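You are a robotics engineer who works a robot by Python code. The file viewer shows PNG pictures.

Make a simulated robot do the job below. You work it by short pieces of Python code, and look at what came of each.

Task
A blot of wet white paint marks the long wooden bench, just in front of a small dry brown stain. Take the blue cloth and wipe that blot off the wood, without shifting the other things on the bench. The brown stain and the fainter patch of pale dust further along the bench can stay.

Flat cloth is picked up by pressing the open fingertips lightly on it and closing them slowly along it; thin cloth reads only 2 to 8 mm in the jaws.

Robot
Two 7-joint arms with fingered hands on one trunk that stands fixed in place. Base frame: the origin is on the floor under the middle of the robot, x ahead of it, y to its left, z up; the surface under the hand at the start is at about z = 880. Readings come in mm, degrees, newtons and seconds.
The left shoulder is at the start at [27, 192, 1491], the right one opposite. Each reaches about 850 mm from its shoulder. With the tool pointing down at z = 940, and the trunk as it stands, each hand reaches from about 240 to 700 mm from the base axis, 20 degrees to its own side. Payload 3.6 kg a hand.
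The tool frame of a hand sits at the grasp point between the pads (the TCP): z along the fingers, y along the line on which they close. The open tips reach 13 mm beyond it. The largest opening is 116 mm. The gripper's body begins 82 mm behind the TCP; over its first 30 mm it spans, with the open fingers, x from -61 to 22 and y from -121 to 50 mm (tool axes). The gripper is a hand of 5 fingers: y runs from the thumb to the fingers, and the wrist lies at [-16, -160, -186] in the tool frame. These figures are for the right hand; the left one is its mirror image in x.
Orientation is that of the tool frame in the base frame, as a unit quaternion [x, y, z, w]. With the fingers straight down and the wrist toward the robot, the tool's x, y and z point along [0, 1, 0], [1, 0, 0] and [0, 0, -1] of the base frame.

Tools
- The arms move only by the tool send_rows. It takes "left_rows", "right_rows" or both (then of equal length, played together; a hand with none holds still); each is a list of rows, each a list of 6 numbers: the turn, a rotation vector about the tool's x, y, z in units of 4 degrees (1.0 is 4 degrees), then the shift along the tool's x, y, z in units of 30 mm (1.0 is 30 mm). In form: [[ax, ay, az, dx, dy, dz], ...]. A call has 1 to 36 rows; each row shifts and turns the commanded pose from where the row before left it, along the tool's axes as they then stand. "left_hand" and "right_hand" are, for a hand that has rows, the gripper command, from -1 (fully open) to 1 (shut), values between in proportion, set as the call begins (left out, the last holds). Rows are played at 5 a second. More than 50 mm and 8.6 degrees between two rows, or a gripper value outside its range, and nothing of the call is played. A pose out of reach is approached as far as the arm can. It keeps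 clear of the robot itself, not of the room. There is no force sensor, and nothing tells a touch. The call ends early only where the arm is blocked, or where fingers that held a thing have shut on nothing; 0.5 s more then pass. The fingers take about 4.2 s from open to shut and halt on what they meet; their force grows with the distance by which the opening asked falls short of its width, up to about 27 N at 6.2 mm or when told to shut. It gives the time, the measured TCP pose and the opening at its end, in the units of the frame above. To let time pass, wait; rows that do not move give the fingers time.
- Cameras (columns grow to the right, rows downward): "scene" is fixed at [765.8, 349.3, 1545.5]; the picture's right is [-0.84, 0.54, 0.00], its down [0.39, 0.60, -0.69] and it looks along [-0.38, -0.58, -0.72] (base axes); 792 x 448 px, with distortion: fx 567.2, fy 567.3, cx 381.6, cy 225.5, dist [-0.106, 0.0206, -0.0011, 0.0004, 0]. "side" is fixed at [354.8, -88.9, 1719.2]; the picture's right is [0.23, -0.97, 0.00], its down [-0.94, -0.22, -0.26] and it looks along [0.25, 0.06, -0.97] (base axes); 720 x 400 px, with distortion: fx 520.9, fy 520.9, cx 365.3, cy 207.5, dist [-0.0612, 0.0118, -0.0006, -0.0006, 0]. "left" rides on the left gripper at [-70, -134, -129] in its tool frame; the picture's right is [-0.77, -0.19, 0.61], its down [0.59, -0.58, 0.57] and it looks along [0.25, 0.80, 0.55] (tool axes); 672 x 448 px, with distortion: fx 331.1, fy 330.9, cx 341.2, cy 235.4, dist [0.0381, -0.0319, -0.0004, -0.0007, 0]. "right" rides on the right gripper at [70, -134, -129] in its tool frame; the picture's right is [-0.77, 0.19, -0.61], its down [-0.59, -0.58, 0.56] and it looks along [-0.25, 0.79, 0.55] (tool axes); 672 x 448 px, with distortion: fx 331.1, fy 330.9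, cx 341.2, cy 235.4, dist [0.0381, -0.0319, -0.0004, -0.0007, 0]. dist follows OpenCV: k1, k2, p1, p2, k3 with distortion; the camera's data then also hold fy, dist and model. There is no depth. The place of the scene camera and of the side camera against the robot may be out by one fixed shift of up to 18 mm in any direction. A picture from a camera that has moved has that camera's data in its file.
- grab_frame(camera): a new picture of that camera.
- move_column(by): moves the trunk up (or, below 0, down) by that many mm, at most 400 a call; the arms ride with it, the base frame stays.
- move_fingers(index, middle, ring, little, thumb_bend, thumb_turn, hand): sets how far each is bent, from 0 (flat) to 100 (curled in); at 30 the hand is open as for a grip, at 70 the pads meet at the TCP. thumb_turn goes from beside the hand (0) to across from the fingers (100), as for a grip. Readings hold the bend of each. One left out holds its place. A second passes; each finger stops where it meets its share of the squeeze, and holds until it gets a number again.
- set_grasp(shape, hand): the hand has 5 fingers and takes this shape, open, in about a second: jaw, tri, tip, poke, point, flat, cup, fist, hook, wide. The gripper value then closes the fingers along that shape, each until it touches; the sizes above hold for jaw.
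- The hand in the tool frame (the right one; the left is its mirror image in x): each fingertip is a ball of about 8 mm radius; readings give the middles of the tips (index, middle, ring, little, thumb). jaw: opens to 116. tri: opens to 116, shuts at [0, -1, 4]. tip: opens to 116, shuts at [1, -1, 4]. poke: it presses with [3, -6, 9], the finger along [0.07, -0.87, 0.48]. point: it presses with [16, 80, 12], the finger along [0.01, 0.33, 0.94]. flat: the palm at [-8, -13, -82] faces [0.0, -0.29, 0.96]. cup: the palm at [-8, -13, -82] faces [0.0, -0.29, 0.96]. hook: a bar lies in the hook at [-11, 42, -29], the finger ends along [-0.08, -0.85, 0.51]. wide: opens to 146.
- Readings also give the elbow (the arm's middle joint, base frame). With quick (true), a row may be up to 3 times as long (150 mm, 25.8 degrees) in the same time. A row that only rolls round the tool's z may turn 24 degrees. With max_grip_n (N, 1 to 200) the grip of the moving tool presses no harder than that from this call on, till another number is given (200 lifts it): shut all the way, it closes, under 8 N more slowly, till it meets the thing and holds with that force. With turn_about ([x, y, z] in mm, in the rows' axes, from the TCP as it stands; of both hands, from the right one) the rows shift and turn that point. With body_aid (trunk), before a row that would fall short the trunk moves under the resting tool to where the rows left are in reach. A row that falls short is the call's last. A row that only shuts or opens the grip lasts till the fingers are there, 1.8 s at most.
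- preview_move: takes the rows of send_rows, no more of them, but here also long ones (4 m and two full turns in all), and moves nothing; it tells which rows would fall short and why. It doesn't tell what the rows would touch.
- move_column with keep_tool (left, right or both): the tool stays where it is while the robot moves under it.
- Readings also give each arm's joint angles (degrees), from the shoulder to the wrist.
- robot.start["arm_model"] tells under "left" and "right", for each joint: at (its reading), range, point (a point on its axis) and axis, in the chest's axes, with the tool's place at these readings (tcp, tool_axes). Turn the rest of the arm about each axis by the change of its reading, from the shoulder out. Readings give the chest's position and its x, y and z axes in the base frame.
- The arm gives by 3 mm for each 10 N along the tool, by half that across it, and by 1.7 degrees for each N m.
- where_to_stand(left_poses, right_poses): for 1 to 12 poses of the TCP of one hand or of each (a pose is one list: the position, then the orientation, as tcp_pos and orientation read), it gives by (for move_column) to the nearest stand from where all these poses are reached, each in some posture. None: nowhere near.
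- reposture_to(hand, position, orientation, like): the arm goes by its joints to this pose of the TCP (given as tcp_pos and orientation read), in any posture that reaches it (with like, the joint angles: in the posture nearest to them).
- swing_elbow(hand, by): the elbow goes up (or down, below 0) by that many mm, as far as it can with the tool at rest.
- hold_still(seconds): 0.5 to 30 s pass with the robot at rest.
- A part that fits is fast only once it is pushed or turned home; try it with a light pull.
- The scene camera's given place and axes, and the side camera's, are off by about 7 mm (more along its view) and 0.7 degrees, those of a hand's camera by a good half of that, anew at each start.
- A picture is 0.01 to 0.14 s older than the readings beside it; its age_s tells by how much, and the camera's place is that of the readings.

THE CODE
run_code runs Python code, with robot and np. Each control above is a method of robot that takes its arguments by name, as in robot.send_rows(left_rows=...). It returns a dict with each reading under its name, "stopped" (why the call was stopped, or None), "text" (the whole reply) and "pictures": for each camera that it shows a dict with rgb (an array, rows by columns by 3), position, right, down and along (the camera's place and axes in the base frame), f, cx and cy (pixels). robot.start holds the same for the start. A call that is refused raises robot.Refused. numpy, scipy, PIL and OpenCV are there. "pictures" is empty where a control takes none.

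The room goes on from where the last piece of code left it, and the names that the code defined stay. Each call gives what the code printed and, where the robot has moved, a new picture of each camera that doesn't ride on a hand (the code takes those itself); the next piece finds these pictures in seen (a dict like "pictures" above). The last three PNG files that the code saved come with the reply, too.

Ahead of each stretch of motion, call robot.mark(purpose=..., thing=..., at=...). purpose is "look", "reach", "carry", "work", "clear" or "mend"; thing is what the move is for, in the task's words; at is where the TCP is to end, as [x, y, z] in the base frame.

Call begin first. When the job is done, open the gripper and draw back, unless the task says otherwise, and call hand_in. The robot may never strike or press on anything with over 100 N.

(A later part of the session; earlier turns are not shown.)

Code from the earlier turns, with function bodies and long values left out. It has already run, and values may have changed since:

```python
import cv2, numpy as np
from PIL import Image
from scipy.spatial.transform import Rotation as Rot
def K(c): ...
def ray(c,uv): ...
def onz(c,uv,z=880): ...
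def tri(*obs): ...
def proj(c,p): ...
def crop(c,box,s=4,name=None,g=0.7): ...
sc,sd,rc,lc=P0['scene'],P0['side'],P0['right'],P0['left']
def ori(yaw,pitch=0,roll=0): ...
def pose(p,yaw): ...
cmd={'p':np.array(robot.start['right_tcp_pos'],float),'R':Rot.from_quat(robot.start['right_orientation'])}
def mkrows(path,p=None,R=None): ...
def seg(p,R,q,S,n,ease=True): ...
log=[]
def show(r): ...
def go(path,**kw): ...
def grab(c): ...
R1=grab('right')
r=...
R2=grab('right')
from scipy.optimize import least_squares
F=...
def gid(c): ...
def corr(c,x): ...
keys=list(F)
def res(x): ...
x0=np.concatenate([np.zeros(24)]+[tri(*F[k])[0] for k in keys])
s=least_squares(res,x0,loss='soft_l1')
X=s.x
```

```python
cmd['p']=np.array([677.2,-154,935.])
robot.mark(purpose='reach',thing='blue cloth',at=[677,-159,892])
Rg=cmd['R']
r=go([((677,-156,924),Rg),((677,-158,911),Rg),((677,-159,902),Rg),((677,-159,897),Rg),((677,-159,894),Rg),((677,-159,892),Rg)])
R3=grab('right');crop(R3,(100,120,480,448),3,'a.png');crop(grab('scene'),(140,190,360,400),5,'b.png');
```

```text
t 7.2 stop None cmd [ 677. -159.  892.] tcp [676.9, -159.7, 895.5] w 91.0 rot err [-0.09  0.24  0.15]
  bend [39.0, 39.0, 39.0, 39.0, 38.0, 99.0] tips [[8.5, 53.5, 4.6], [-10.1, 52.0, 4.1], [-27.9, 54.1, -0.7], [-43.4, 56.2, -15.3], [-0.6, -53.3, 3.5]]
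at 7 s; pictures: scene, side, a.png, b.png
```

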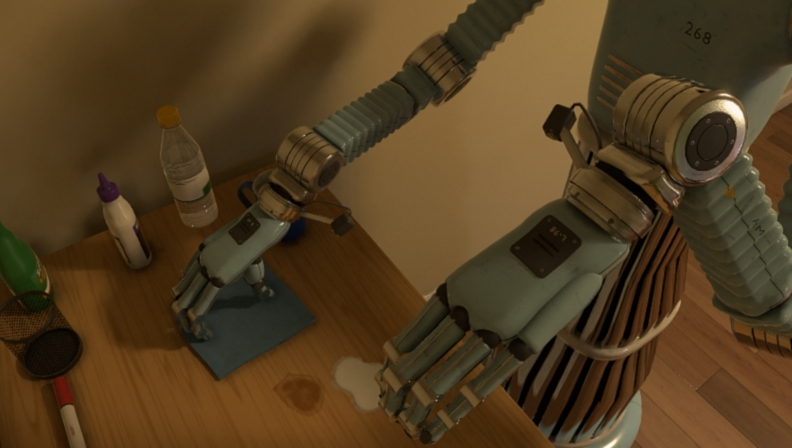

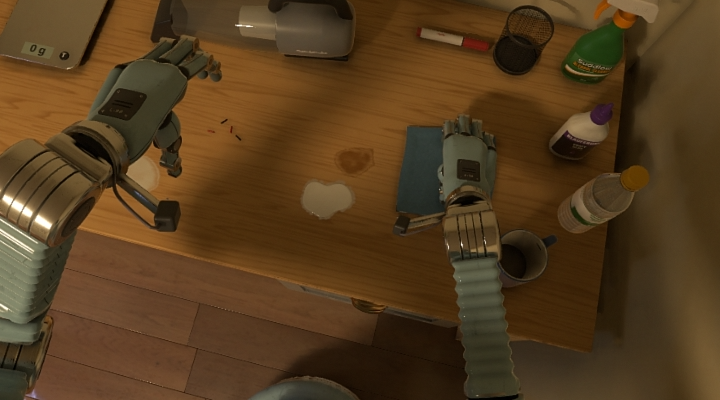

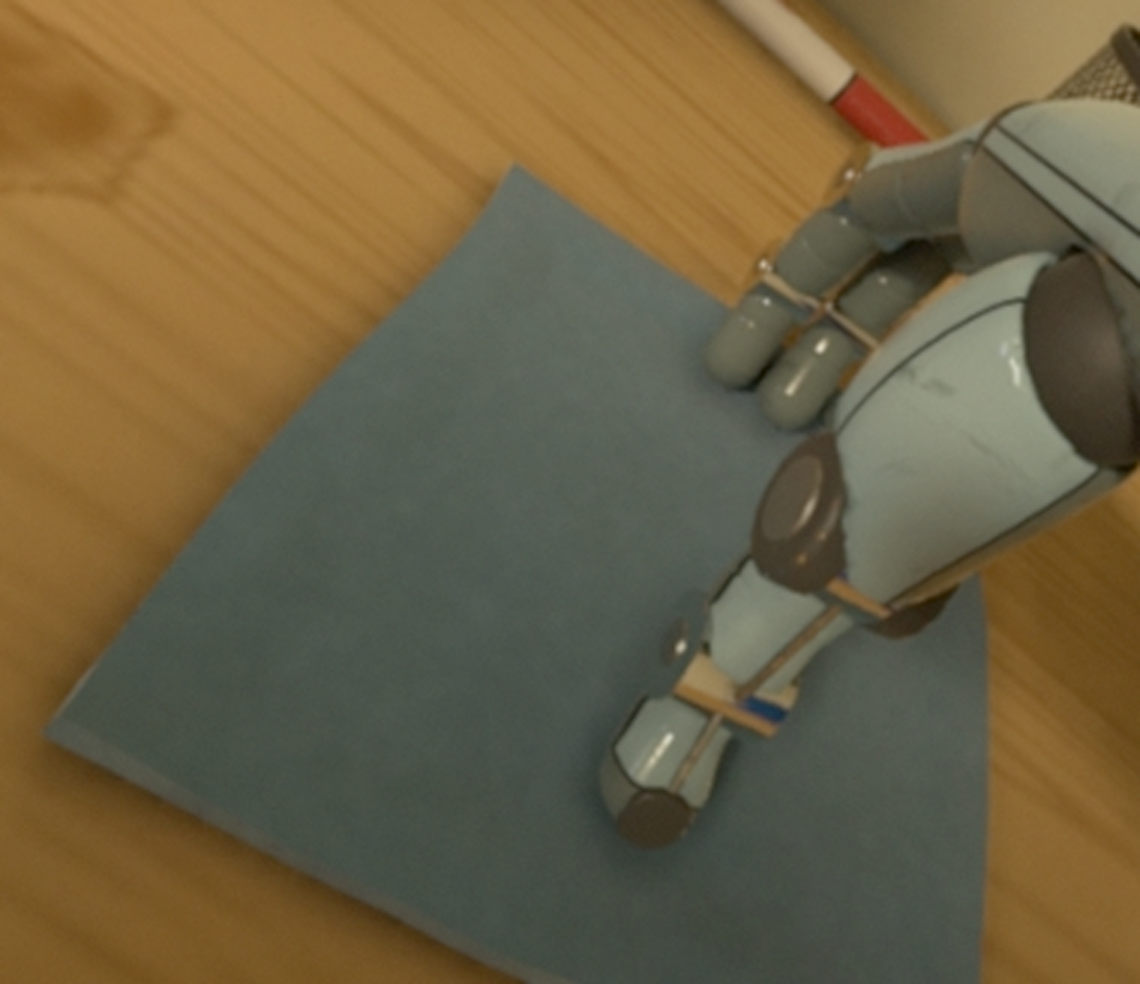

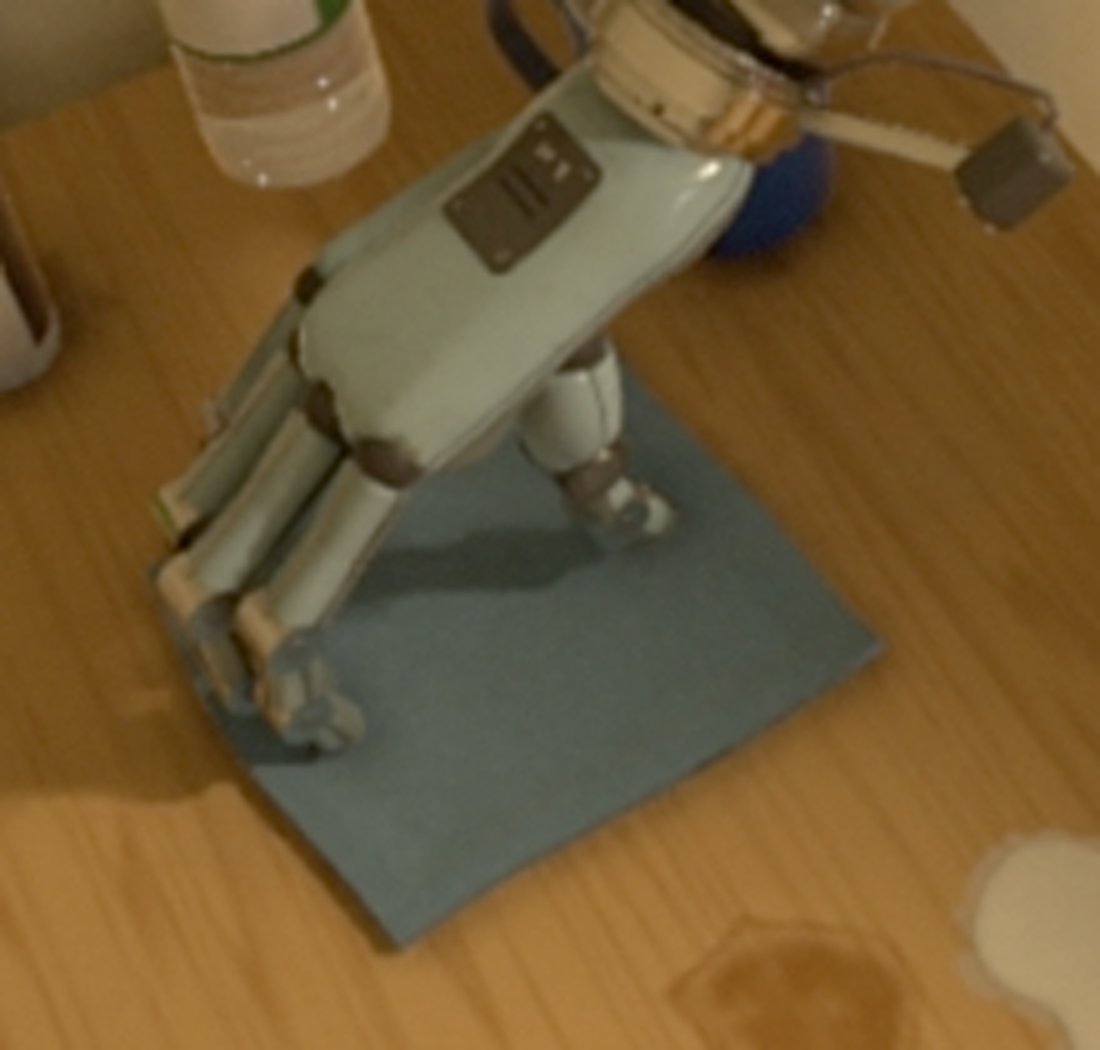

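```python
robot.mark(purpose='reach',thing='blue cloth',at=[677,-159,894])
hold=lambda n:[(cmd['p'].copy(),cmd['R'])]*n
r=go(hold(3),right_hand=-0.1)
A=crop(grab('right'),(100,120,480,448),2)
r=go(hold(3),right_hand=0.35)
B=crop(grab('right'),(100,120,480,448),2)
Image.fromarray(np.hstack([A,B])).save('a.png');crop(grab('scene'),(140,190,360,400),5,'b.png');
```

```text
t 8.7 stop None cmd [ 677. -159.  892.] tcp [678.8, -159.9, 894.2] w 25.3 rot err [-0.09  0.24  0.15]
  bend [62.0, 62.0, 64.0, 64.0, 60.0, 100.0] tips [[7.6, 19.1, 4.3], [-10.4, 20.3, 4.2], [-26.6, 17.3, 0.3], [-43.7, 20.1, -16.7], [0.7, -18.8, 3.1]]
t 11.4 stop None cmd [ 677. -159.  892.] tcp [679.0, -157.8, 894.3] w 26.7 rot err [-0.4  -0.1   0.07]
  bend [60.0, 60.0, 64.0, 64.0, 60.0, 100.0] tips [[9.4, 22.8, 4.2], [-10.9, 22.3, 4.1], [-26.6, 17.3, 0.3], [-44.8, 19.7, -16.2], [-0.3, -20.6, 3.6]]
at 11 s; pictures: scene, side, a.png, b.png
```

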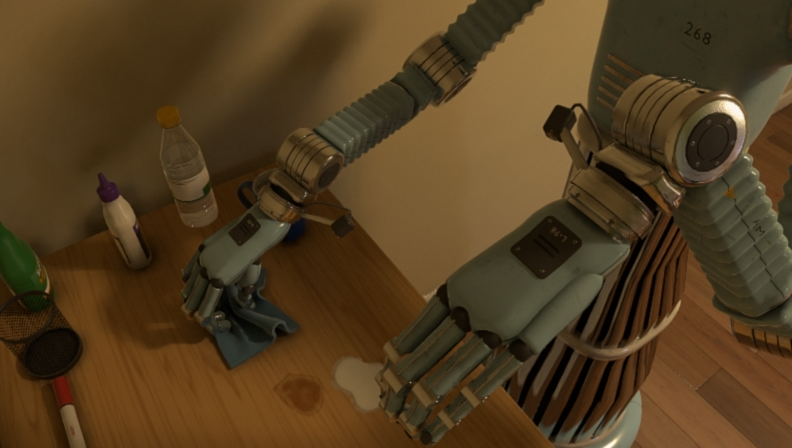

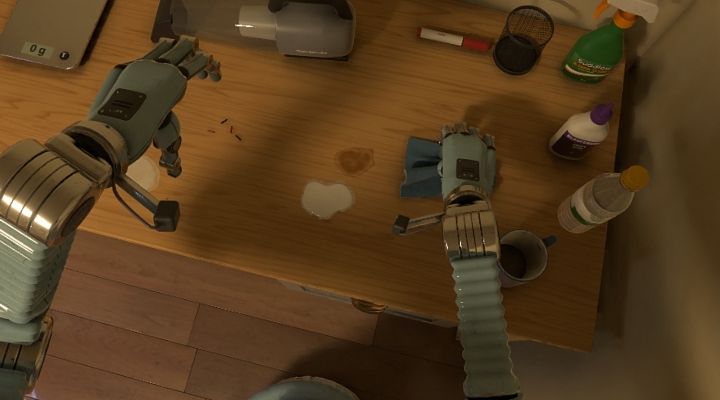

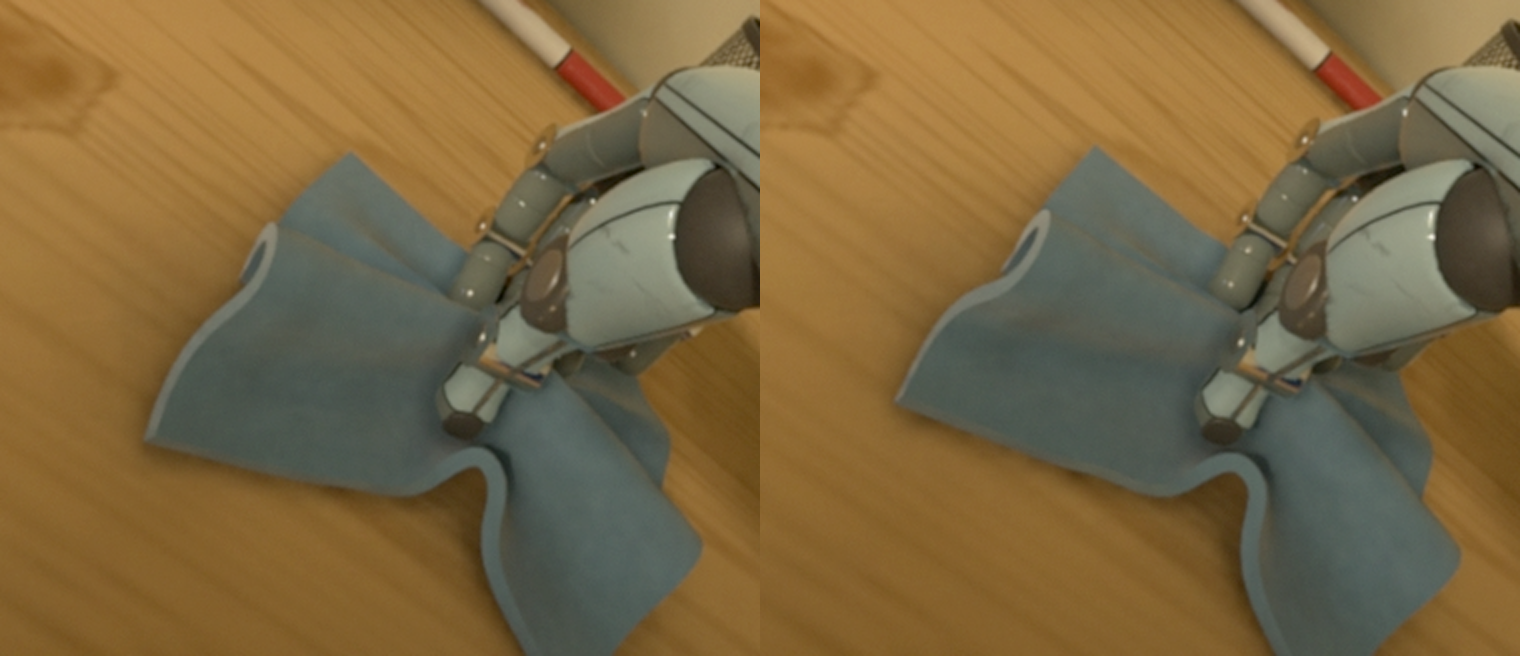

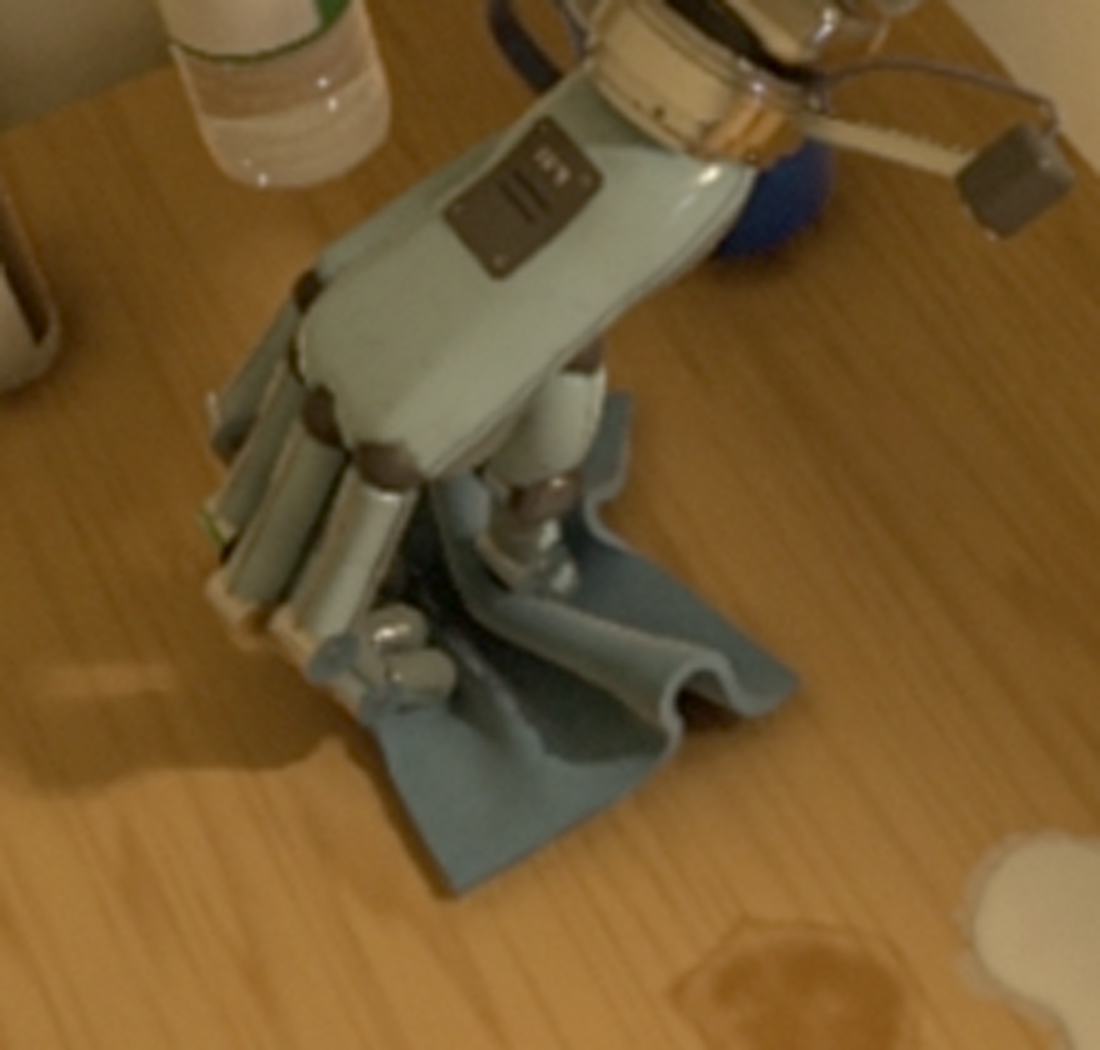

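```python
r=go(hold(3),right_hand=1)
crop(grab('right'),(100,120,480,448),3,'a.png');crop(grab('scene'),(140,190,360,400),5,'b.png');
r=robot.grab_frame(camera='side');print(r['text'])
```

```text
t 12.6 stop None cmd [ 677. -159.  892.] tcp [679.1, -159.2, 894.2] w 10.8 rot err [-0.32 -0.02  0.07]
  bend [68.0, 67.0, 70.0, 70.0, 66.0, 100.0] tips [[8.5, 10.7, 2.4], [-9.5, 13.0, 3.6], [-27.0, 8.6, -0.3], [-44.0, 10.9, -15.7], [-0.1, -8.0, 1.0]]
taken
at 13 s; pictures: scene, side, a.png, b.png
```

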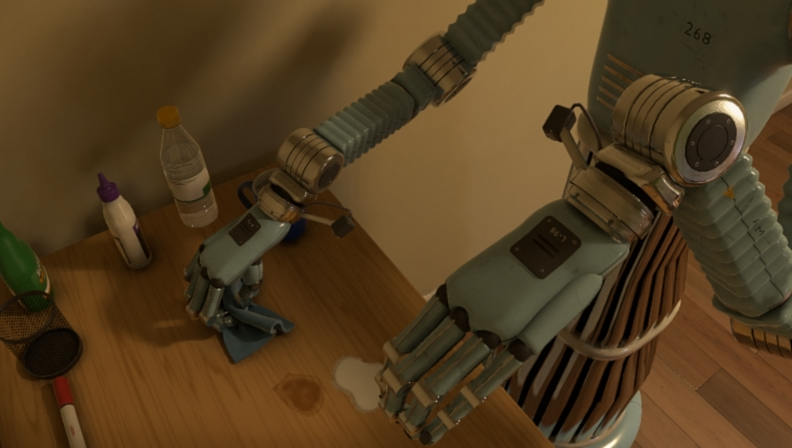

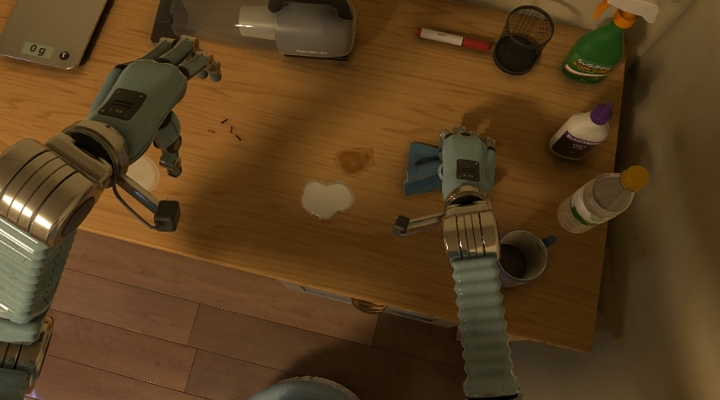

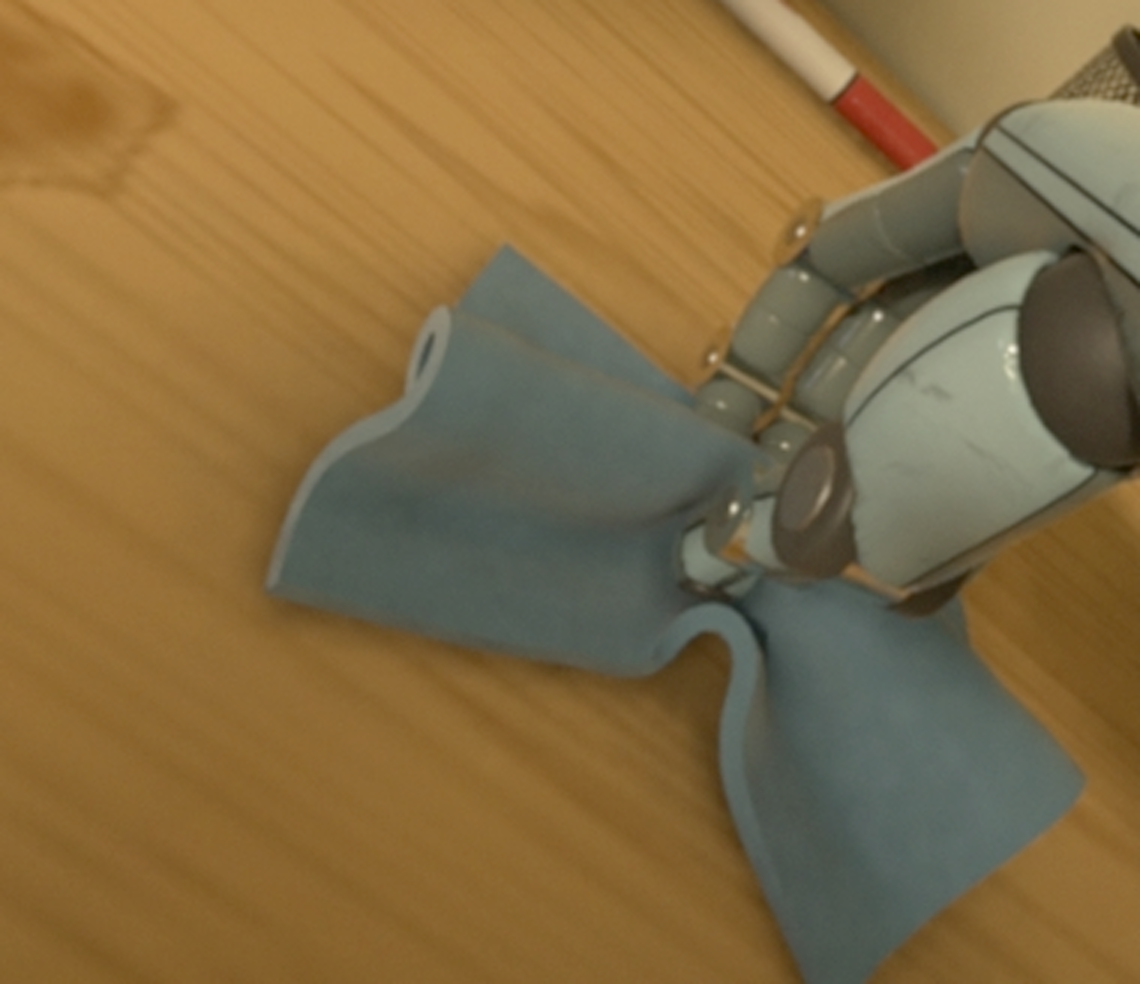

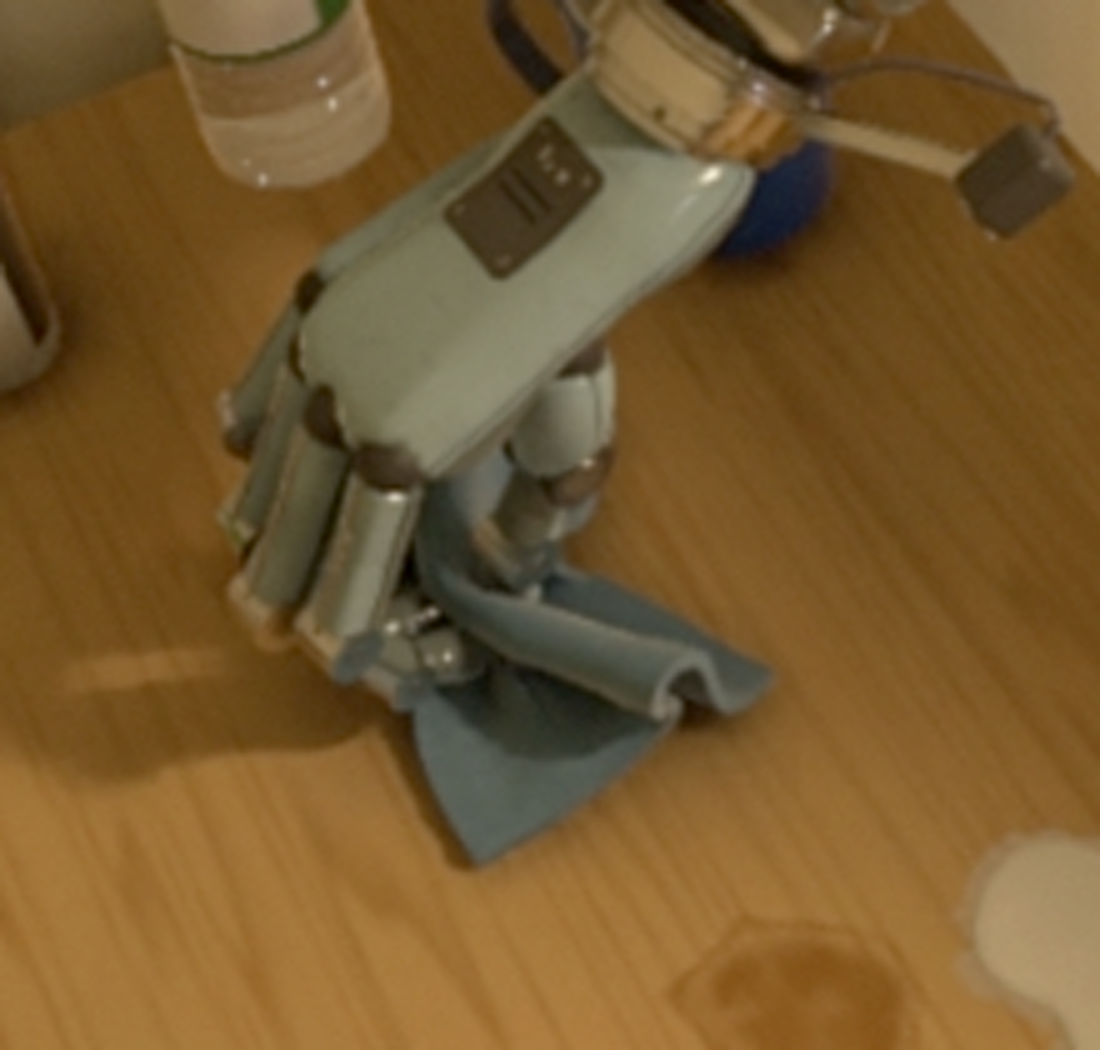

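```python
def cc(c,g): return corr(c,X[6*g:6*g+6])
G={'scene':0,'side':1,'left':2,'right':3}
def ortho(c,name,z=875.5,box=(470,720,-110,170),s=3,grid=True,gain=1.15):
    c=cc(c,G[name]);xs=np.arange(box[1],box[0],-1/s);ys=np.arange(box[3],box[2],-1/s)
    XX,YY=np.meshgrid(xs,ys,indexing='ij');pts=np.stack([XX,YY,np.full_like(XX,z)],-1).reshape(-1,3)
    q=(pts-c['position'])@np.array([c['right'],c['down'],c['along']]).T
    x=q[:,0]/q[:,2];y=q[:,1]/q[:,2];r2=x*x+y*y;k=c['dist'];f=1+k[0]*r2+k[1]*r2*r2
    u=c['f']*(x*f+2*k[2]*x*y+k[3]*(r2+2*x*x))+c['cx'];v=c['fy']*(y*f+k[2]*(r2+2*y*y)+2*k[3]*x*y)+c['cy']
    u[(q[:,2]<1)|(r2>2)]=-10
    im=cv2.remap(c['rgb'],u.reshape(XX.shape).astype('f4'),v.reshape(XX.shape).astype('f4'),cv2.INTER_CUBIC)
    im=np.clip((im/255.)**.7*255*gain,0,255).astype(np.uint8)
    if grid:
        for gx in range(450,900,50):
            j=int((box[1]-gx)*s);cv2.line(im,(0,j),(12,j),(255,0,0),1);cv2.putText(im,str(gx),(14,j+4),0,.45,(255,0,0))
            for gy in range(-400,400,50):
                i=int((box[3]-gy)*s);cv2.circle(im,(i,j),1,(255,0,0),-1);cv2.putText(im,str(gy),(i-10,12),0,.45,(255,0,0))
    return im
S1=grab('side');L1=grab('left');C1=grab('scene')
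Image.fromarray(np.hstack([ortho(S1,'side'),ortho(L1,'left')])).save('a.png')
```

```text
at 13 s; pictures: a.png
```

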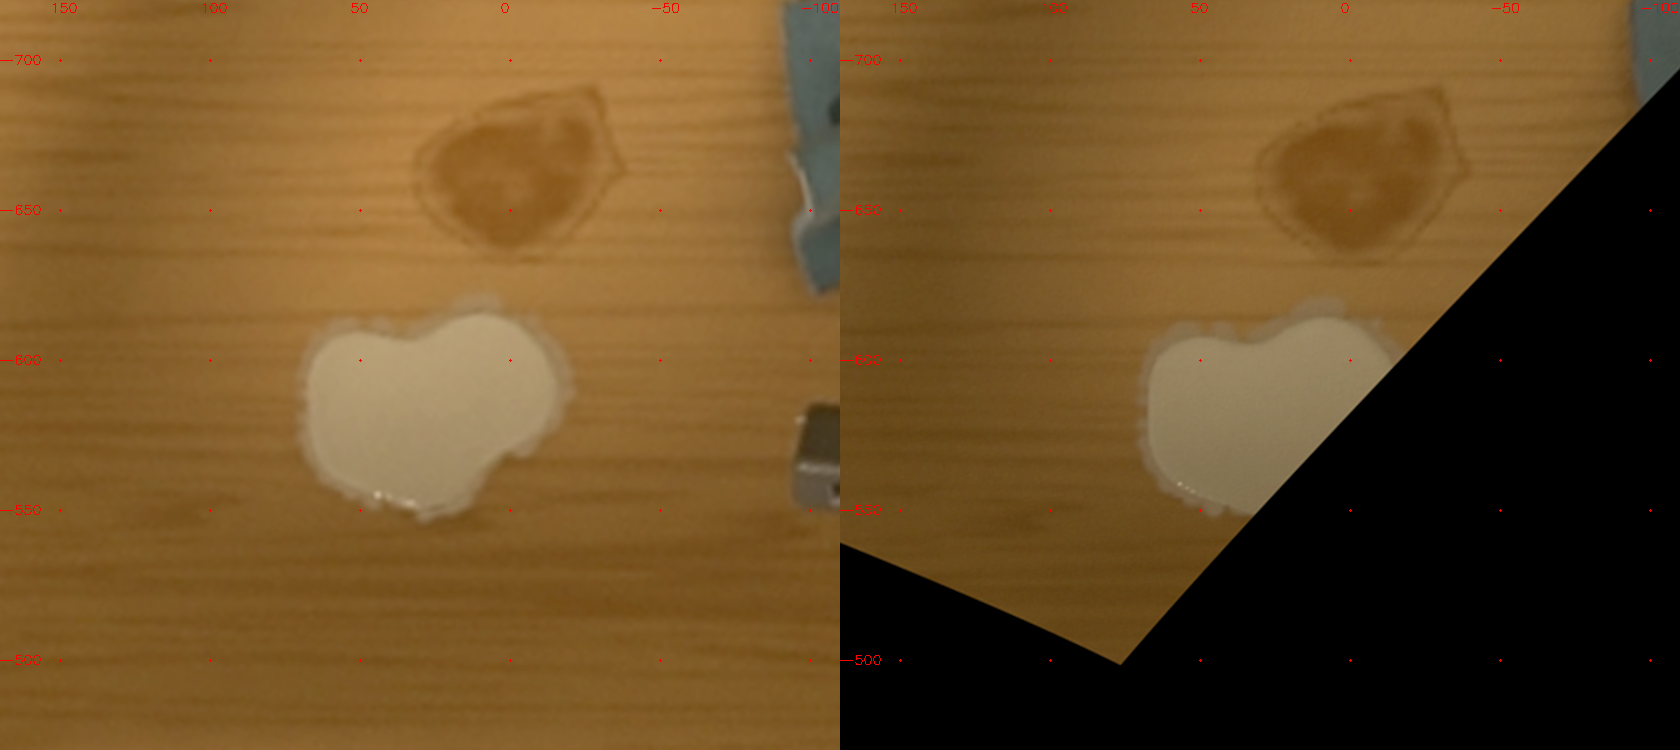

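```python
robot.mark(purpose='carry',thing='blue cloth',at=[607,-42,915])
pts=[(677,-159,900),(676,-157,914),(671,-149,928),(661,-132,938),(648,-110,942),(634,-87,941),(622,-66,936),(612,-50,926),(607,-42,915)]
yaws=[5.5,5.5,6,6.8,7.7,8.6,9.3,9.8,10]
r=go([(p,ori(y)) for p,y in zip(pts,yaws)])
crop(grab('right'),(0,60,520,448),2,'a.png');crop(grab('scene'),(220,248,440,448),5,'b.png');
```

```text
t 14.8 stop None cmd [607. -42. 915.] tcp [607.1, -40.7, 913.4] w 15.2 rot err [-0.25  0.06  0.18]
  bend [68.0, 67.0, 70.0, 70.0, 63.0, 100.0] tips [[8.6, 10.8, 3.7], [-9.5, 12.7, 3.8], [-26.6, 7.5, -0.2], [-42.6, 9.8, -16.1], [0.1, -8.4, 2.0]]
at 16 s; pictures: scene, side, a.png, b.png
```

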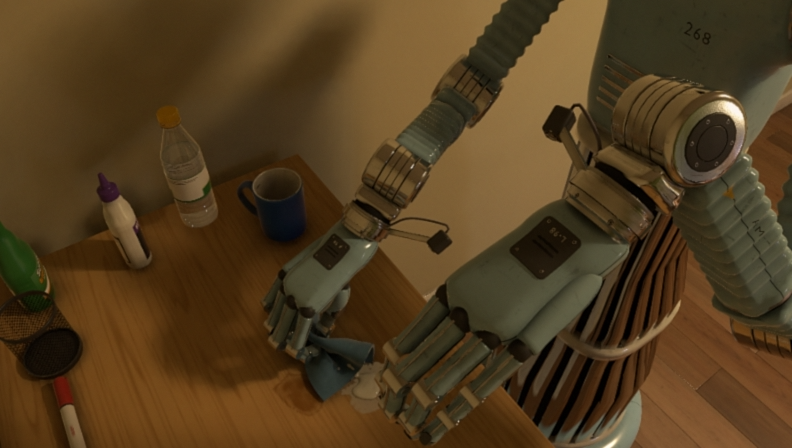

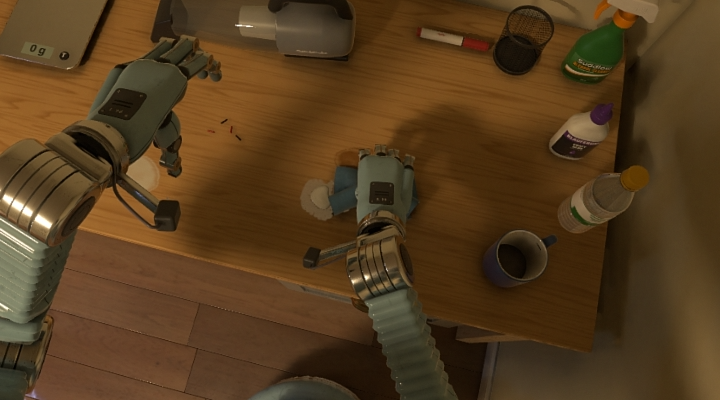

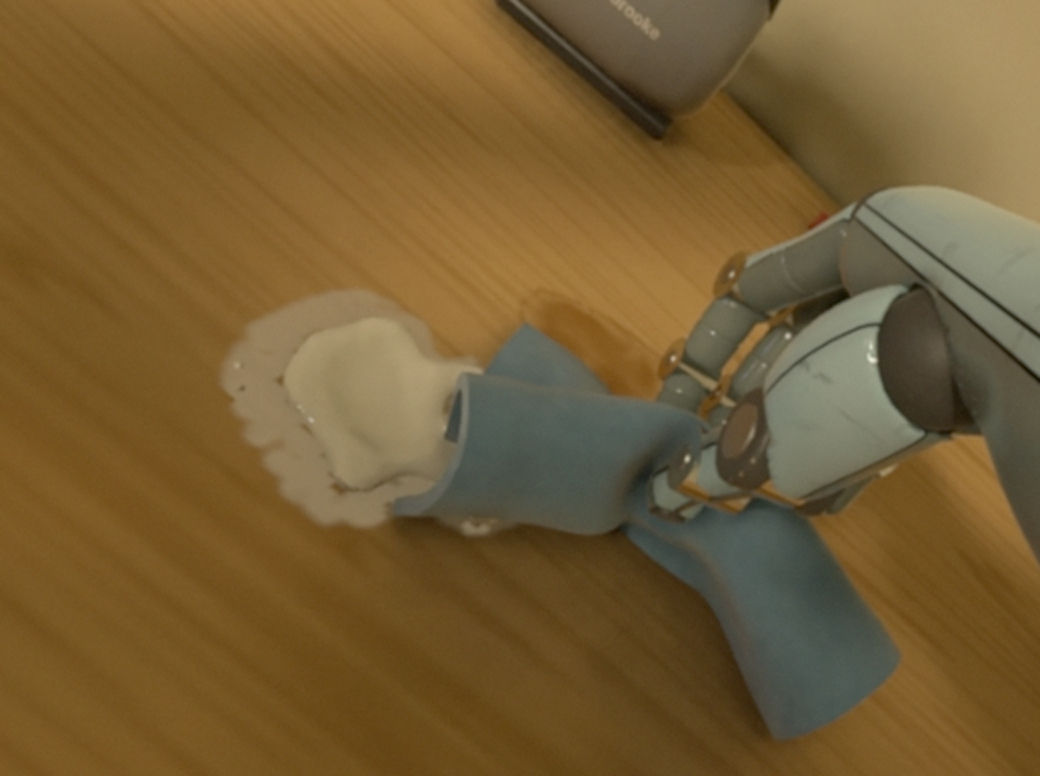

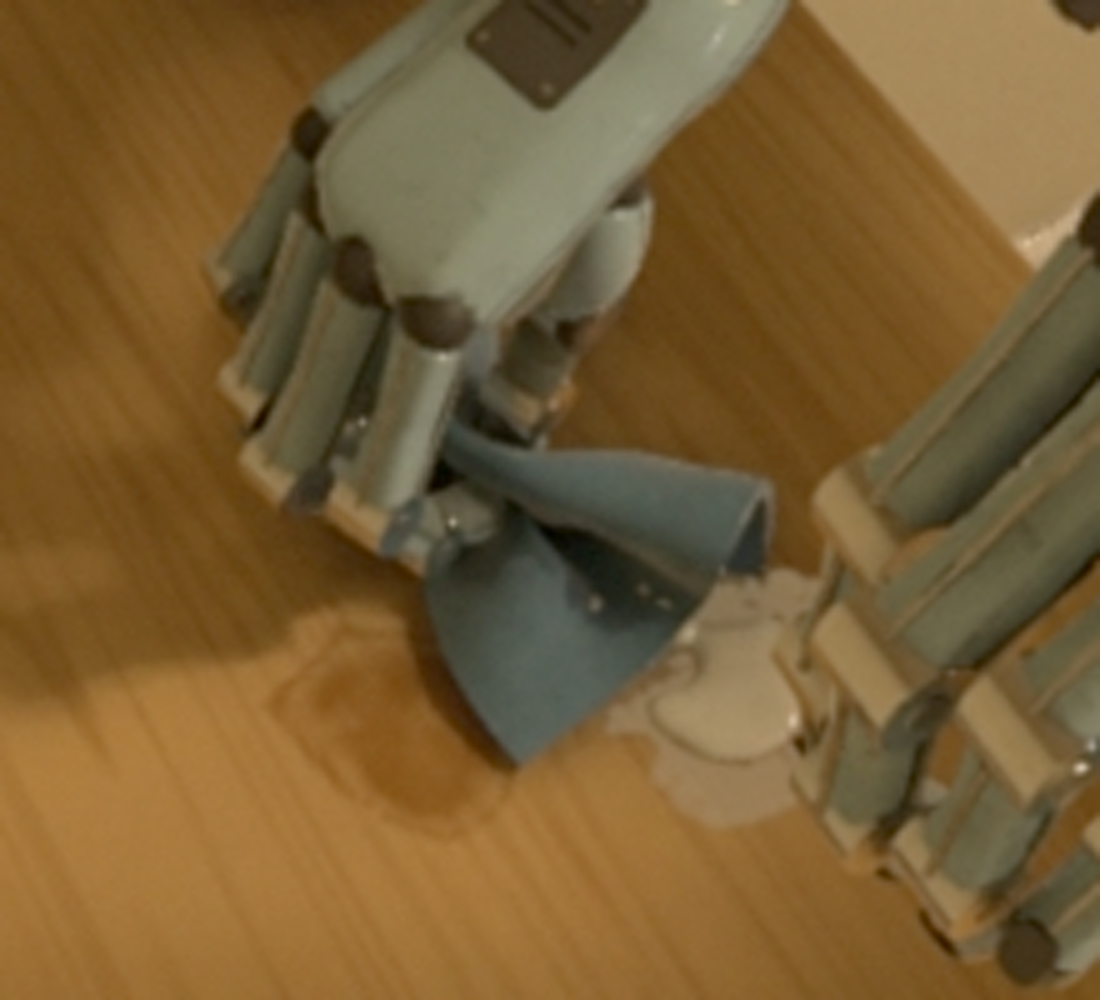

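```python
def poly(ws,step=14):
    out=[];p=cmd['p'].copy()
    for w in ws:
        w=np.array(w,float);n=max(1,int(np.ceil(np.linalg.norm(w-p)/step)))
        out+=[(p+(w-p)*i/n,cmd['R']) for i in range(1,n+1)];p=w
    return out
def look():
    global Sx,Lx,Rx,Cx
    Sx,Lx,Rx,Cx=[grab(k) for k in ['side','left','right','scene']]
    crop(Rx,(0,60,600,448),2,'a.png');crop(Cx,(220,248,440,448),4,'b.png')
    Image.fromarray(np.hstack([ortho(Sx,'side'),ortho(Lx,'left')])).save('c.png')
robot.mark(purpose='work',thing='blot of wet white paint',at=[605,80,893])
r=go(poly([(607,-42,903),(607,-40,896),(607,-35,892.5),(605,80,892.5)],13))
look()
```

```text
t 19.8 stop None cmd [605.   80.  892.5] tcp [606.7, 79.6, 895.5] w 15.3 rot err [-0.4  -0.12  0.18]
  bend [68.0, 67.0, 70.0, 70.0, 63.0, 100.0] tips [[8.6, 10.8, 3.7], [-9.5, 12.7, 3.8], [-26.6, 7.5, -0.2], [-42.6, 9.8, -16.1], [0.1, -8.4, 2.0]]
at 22 s; pictures: scene, side, a.png, b.png, c.png
```

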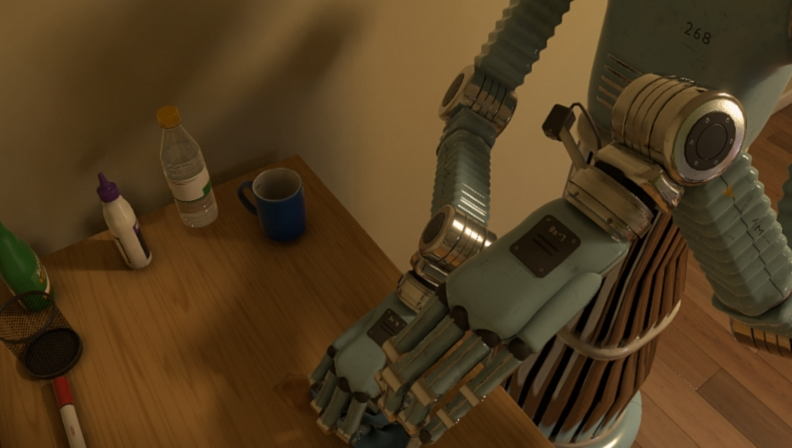

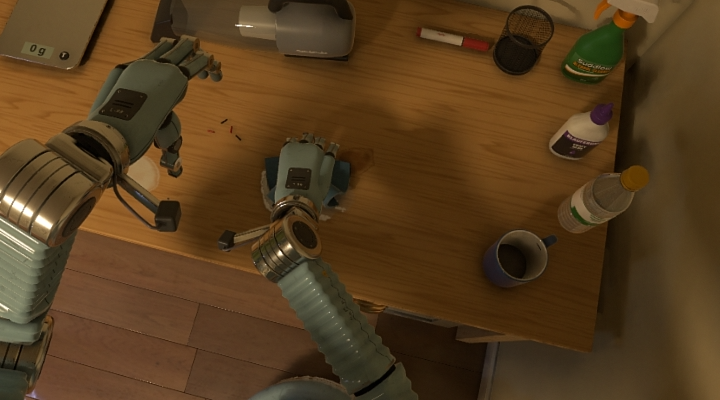

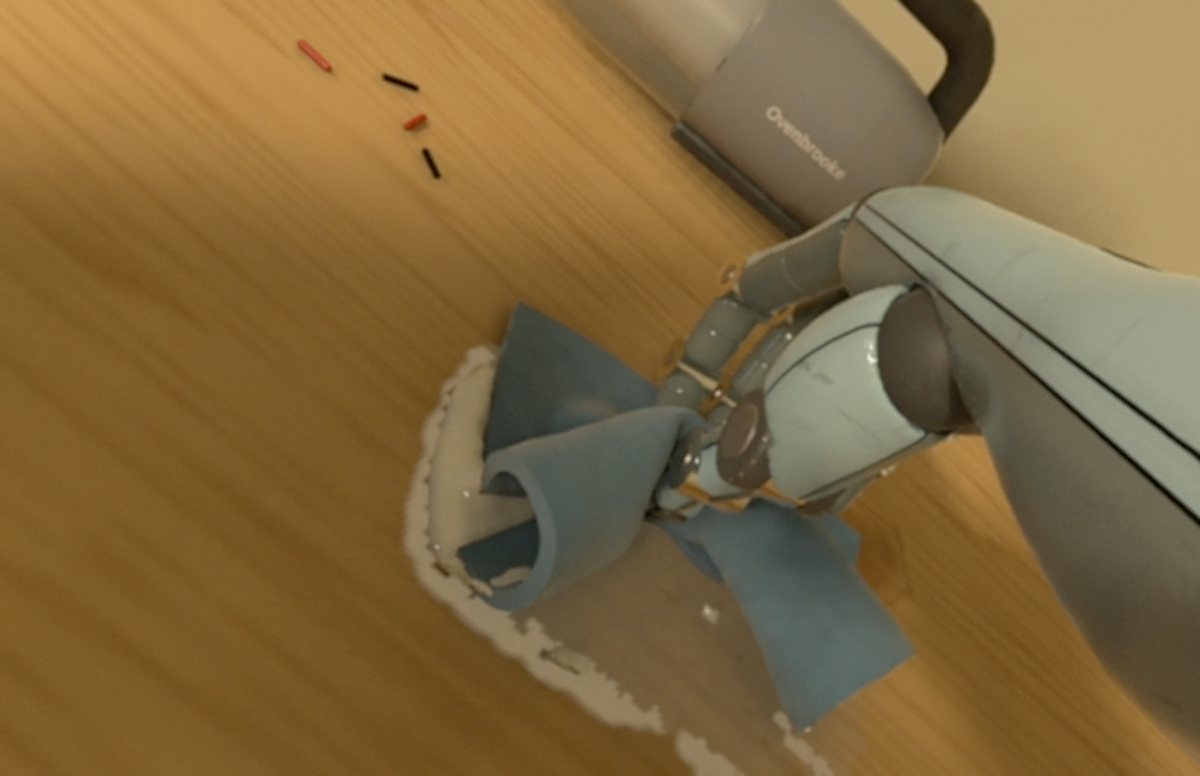

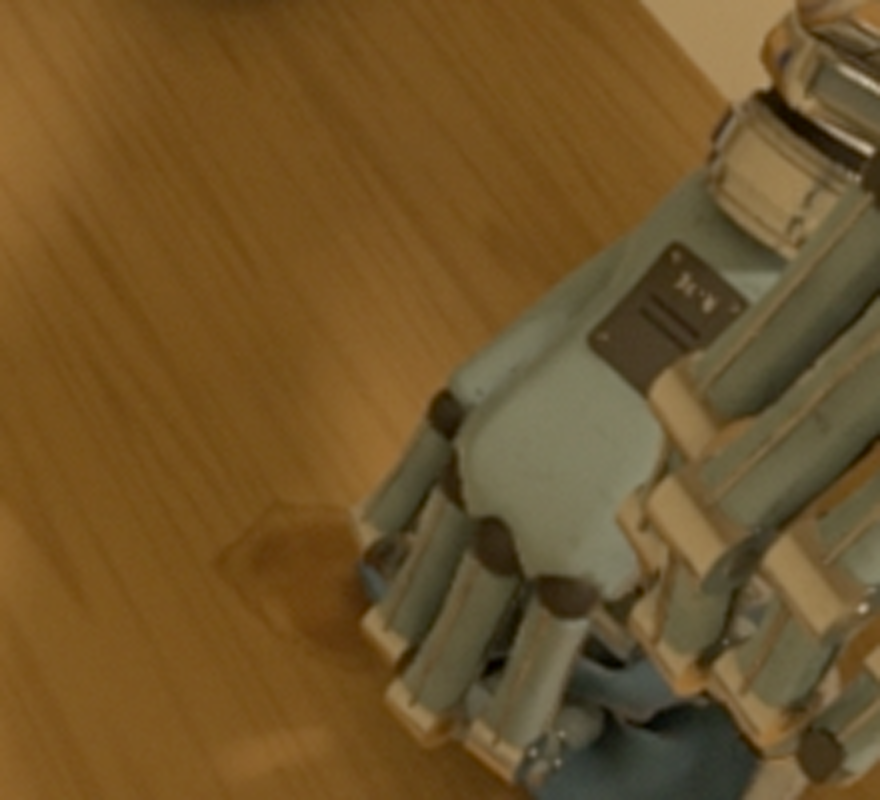

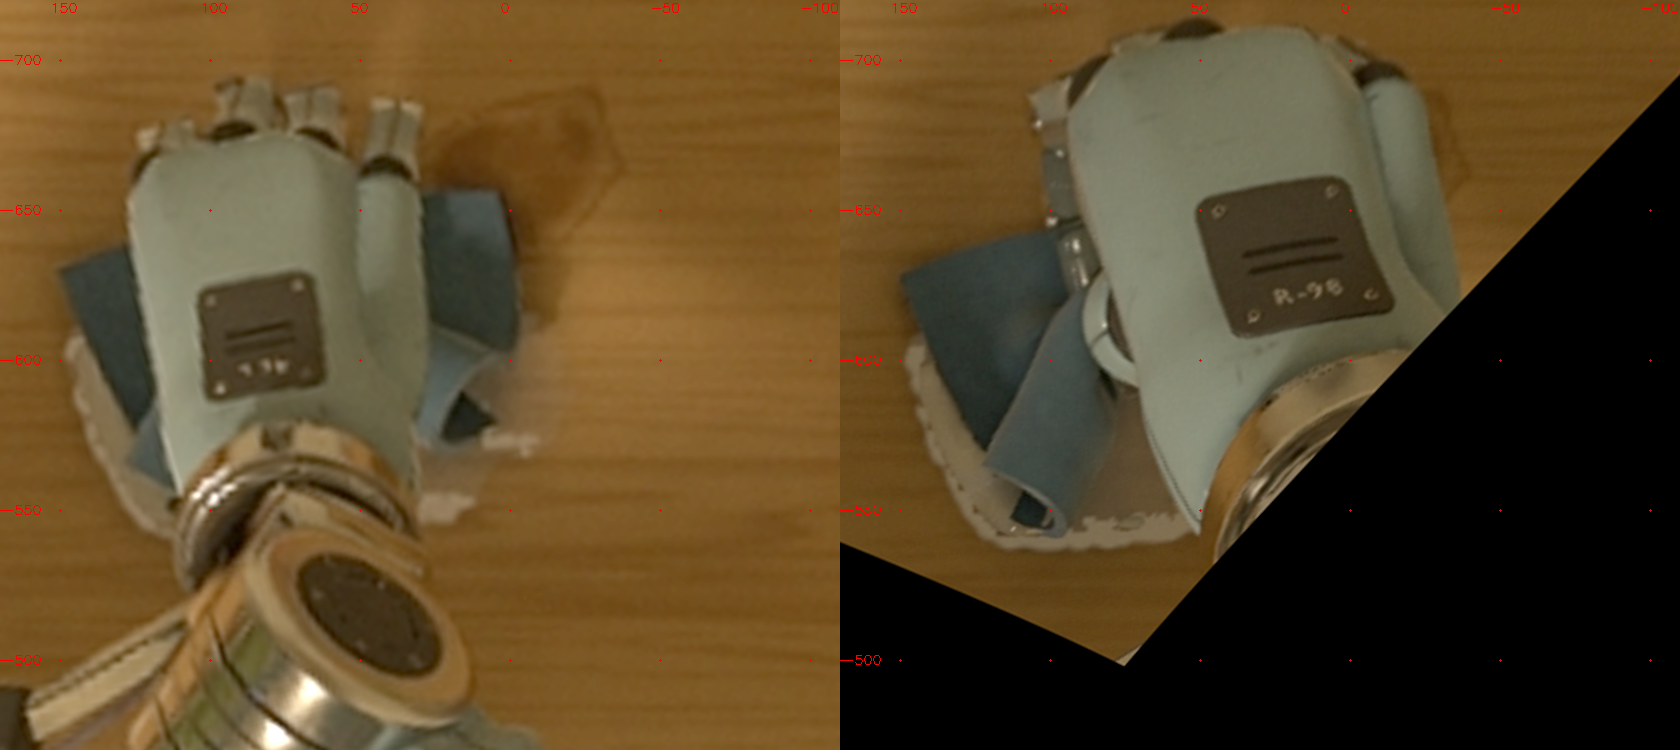

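```python
Ra=Rx;Rb=grab('right')
robot.mark(purpose='work',thing='blot of wet white paint',at=[605,80,893])
r=robot.hold_still(seconds=3);show(r)
Rc=grab('right')
Image.fromarray(np.hstack([crop(c,(180,190,400,448),3) for c in (Ra,Rb,Rc)])).save('a.png')
```

```text
t 24.7 stop None cmd [605.   80.  892.5] tcp [606.7, 79.7, 895.5] w 15.3 rot err [-0.41  0.05  0.02]
  bend [68.0, 67.0, 70.0, 70.0, 63.0, 100.0] tips [[8.6, 10.8, 3.7], [-9.5, 12.7, 3.8], [-26.6, 7.5, -0.2], [-42.6, 9.8, -16.1], [0.1, -8.4, 2.0]]
at 25 s; pictures: scene, side, a.png
```

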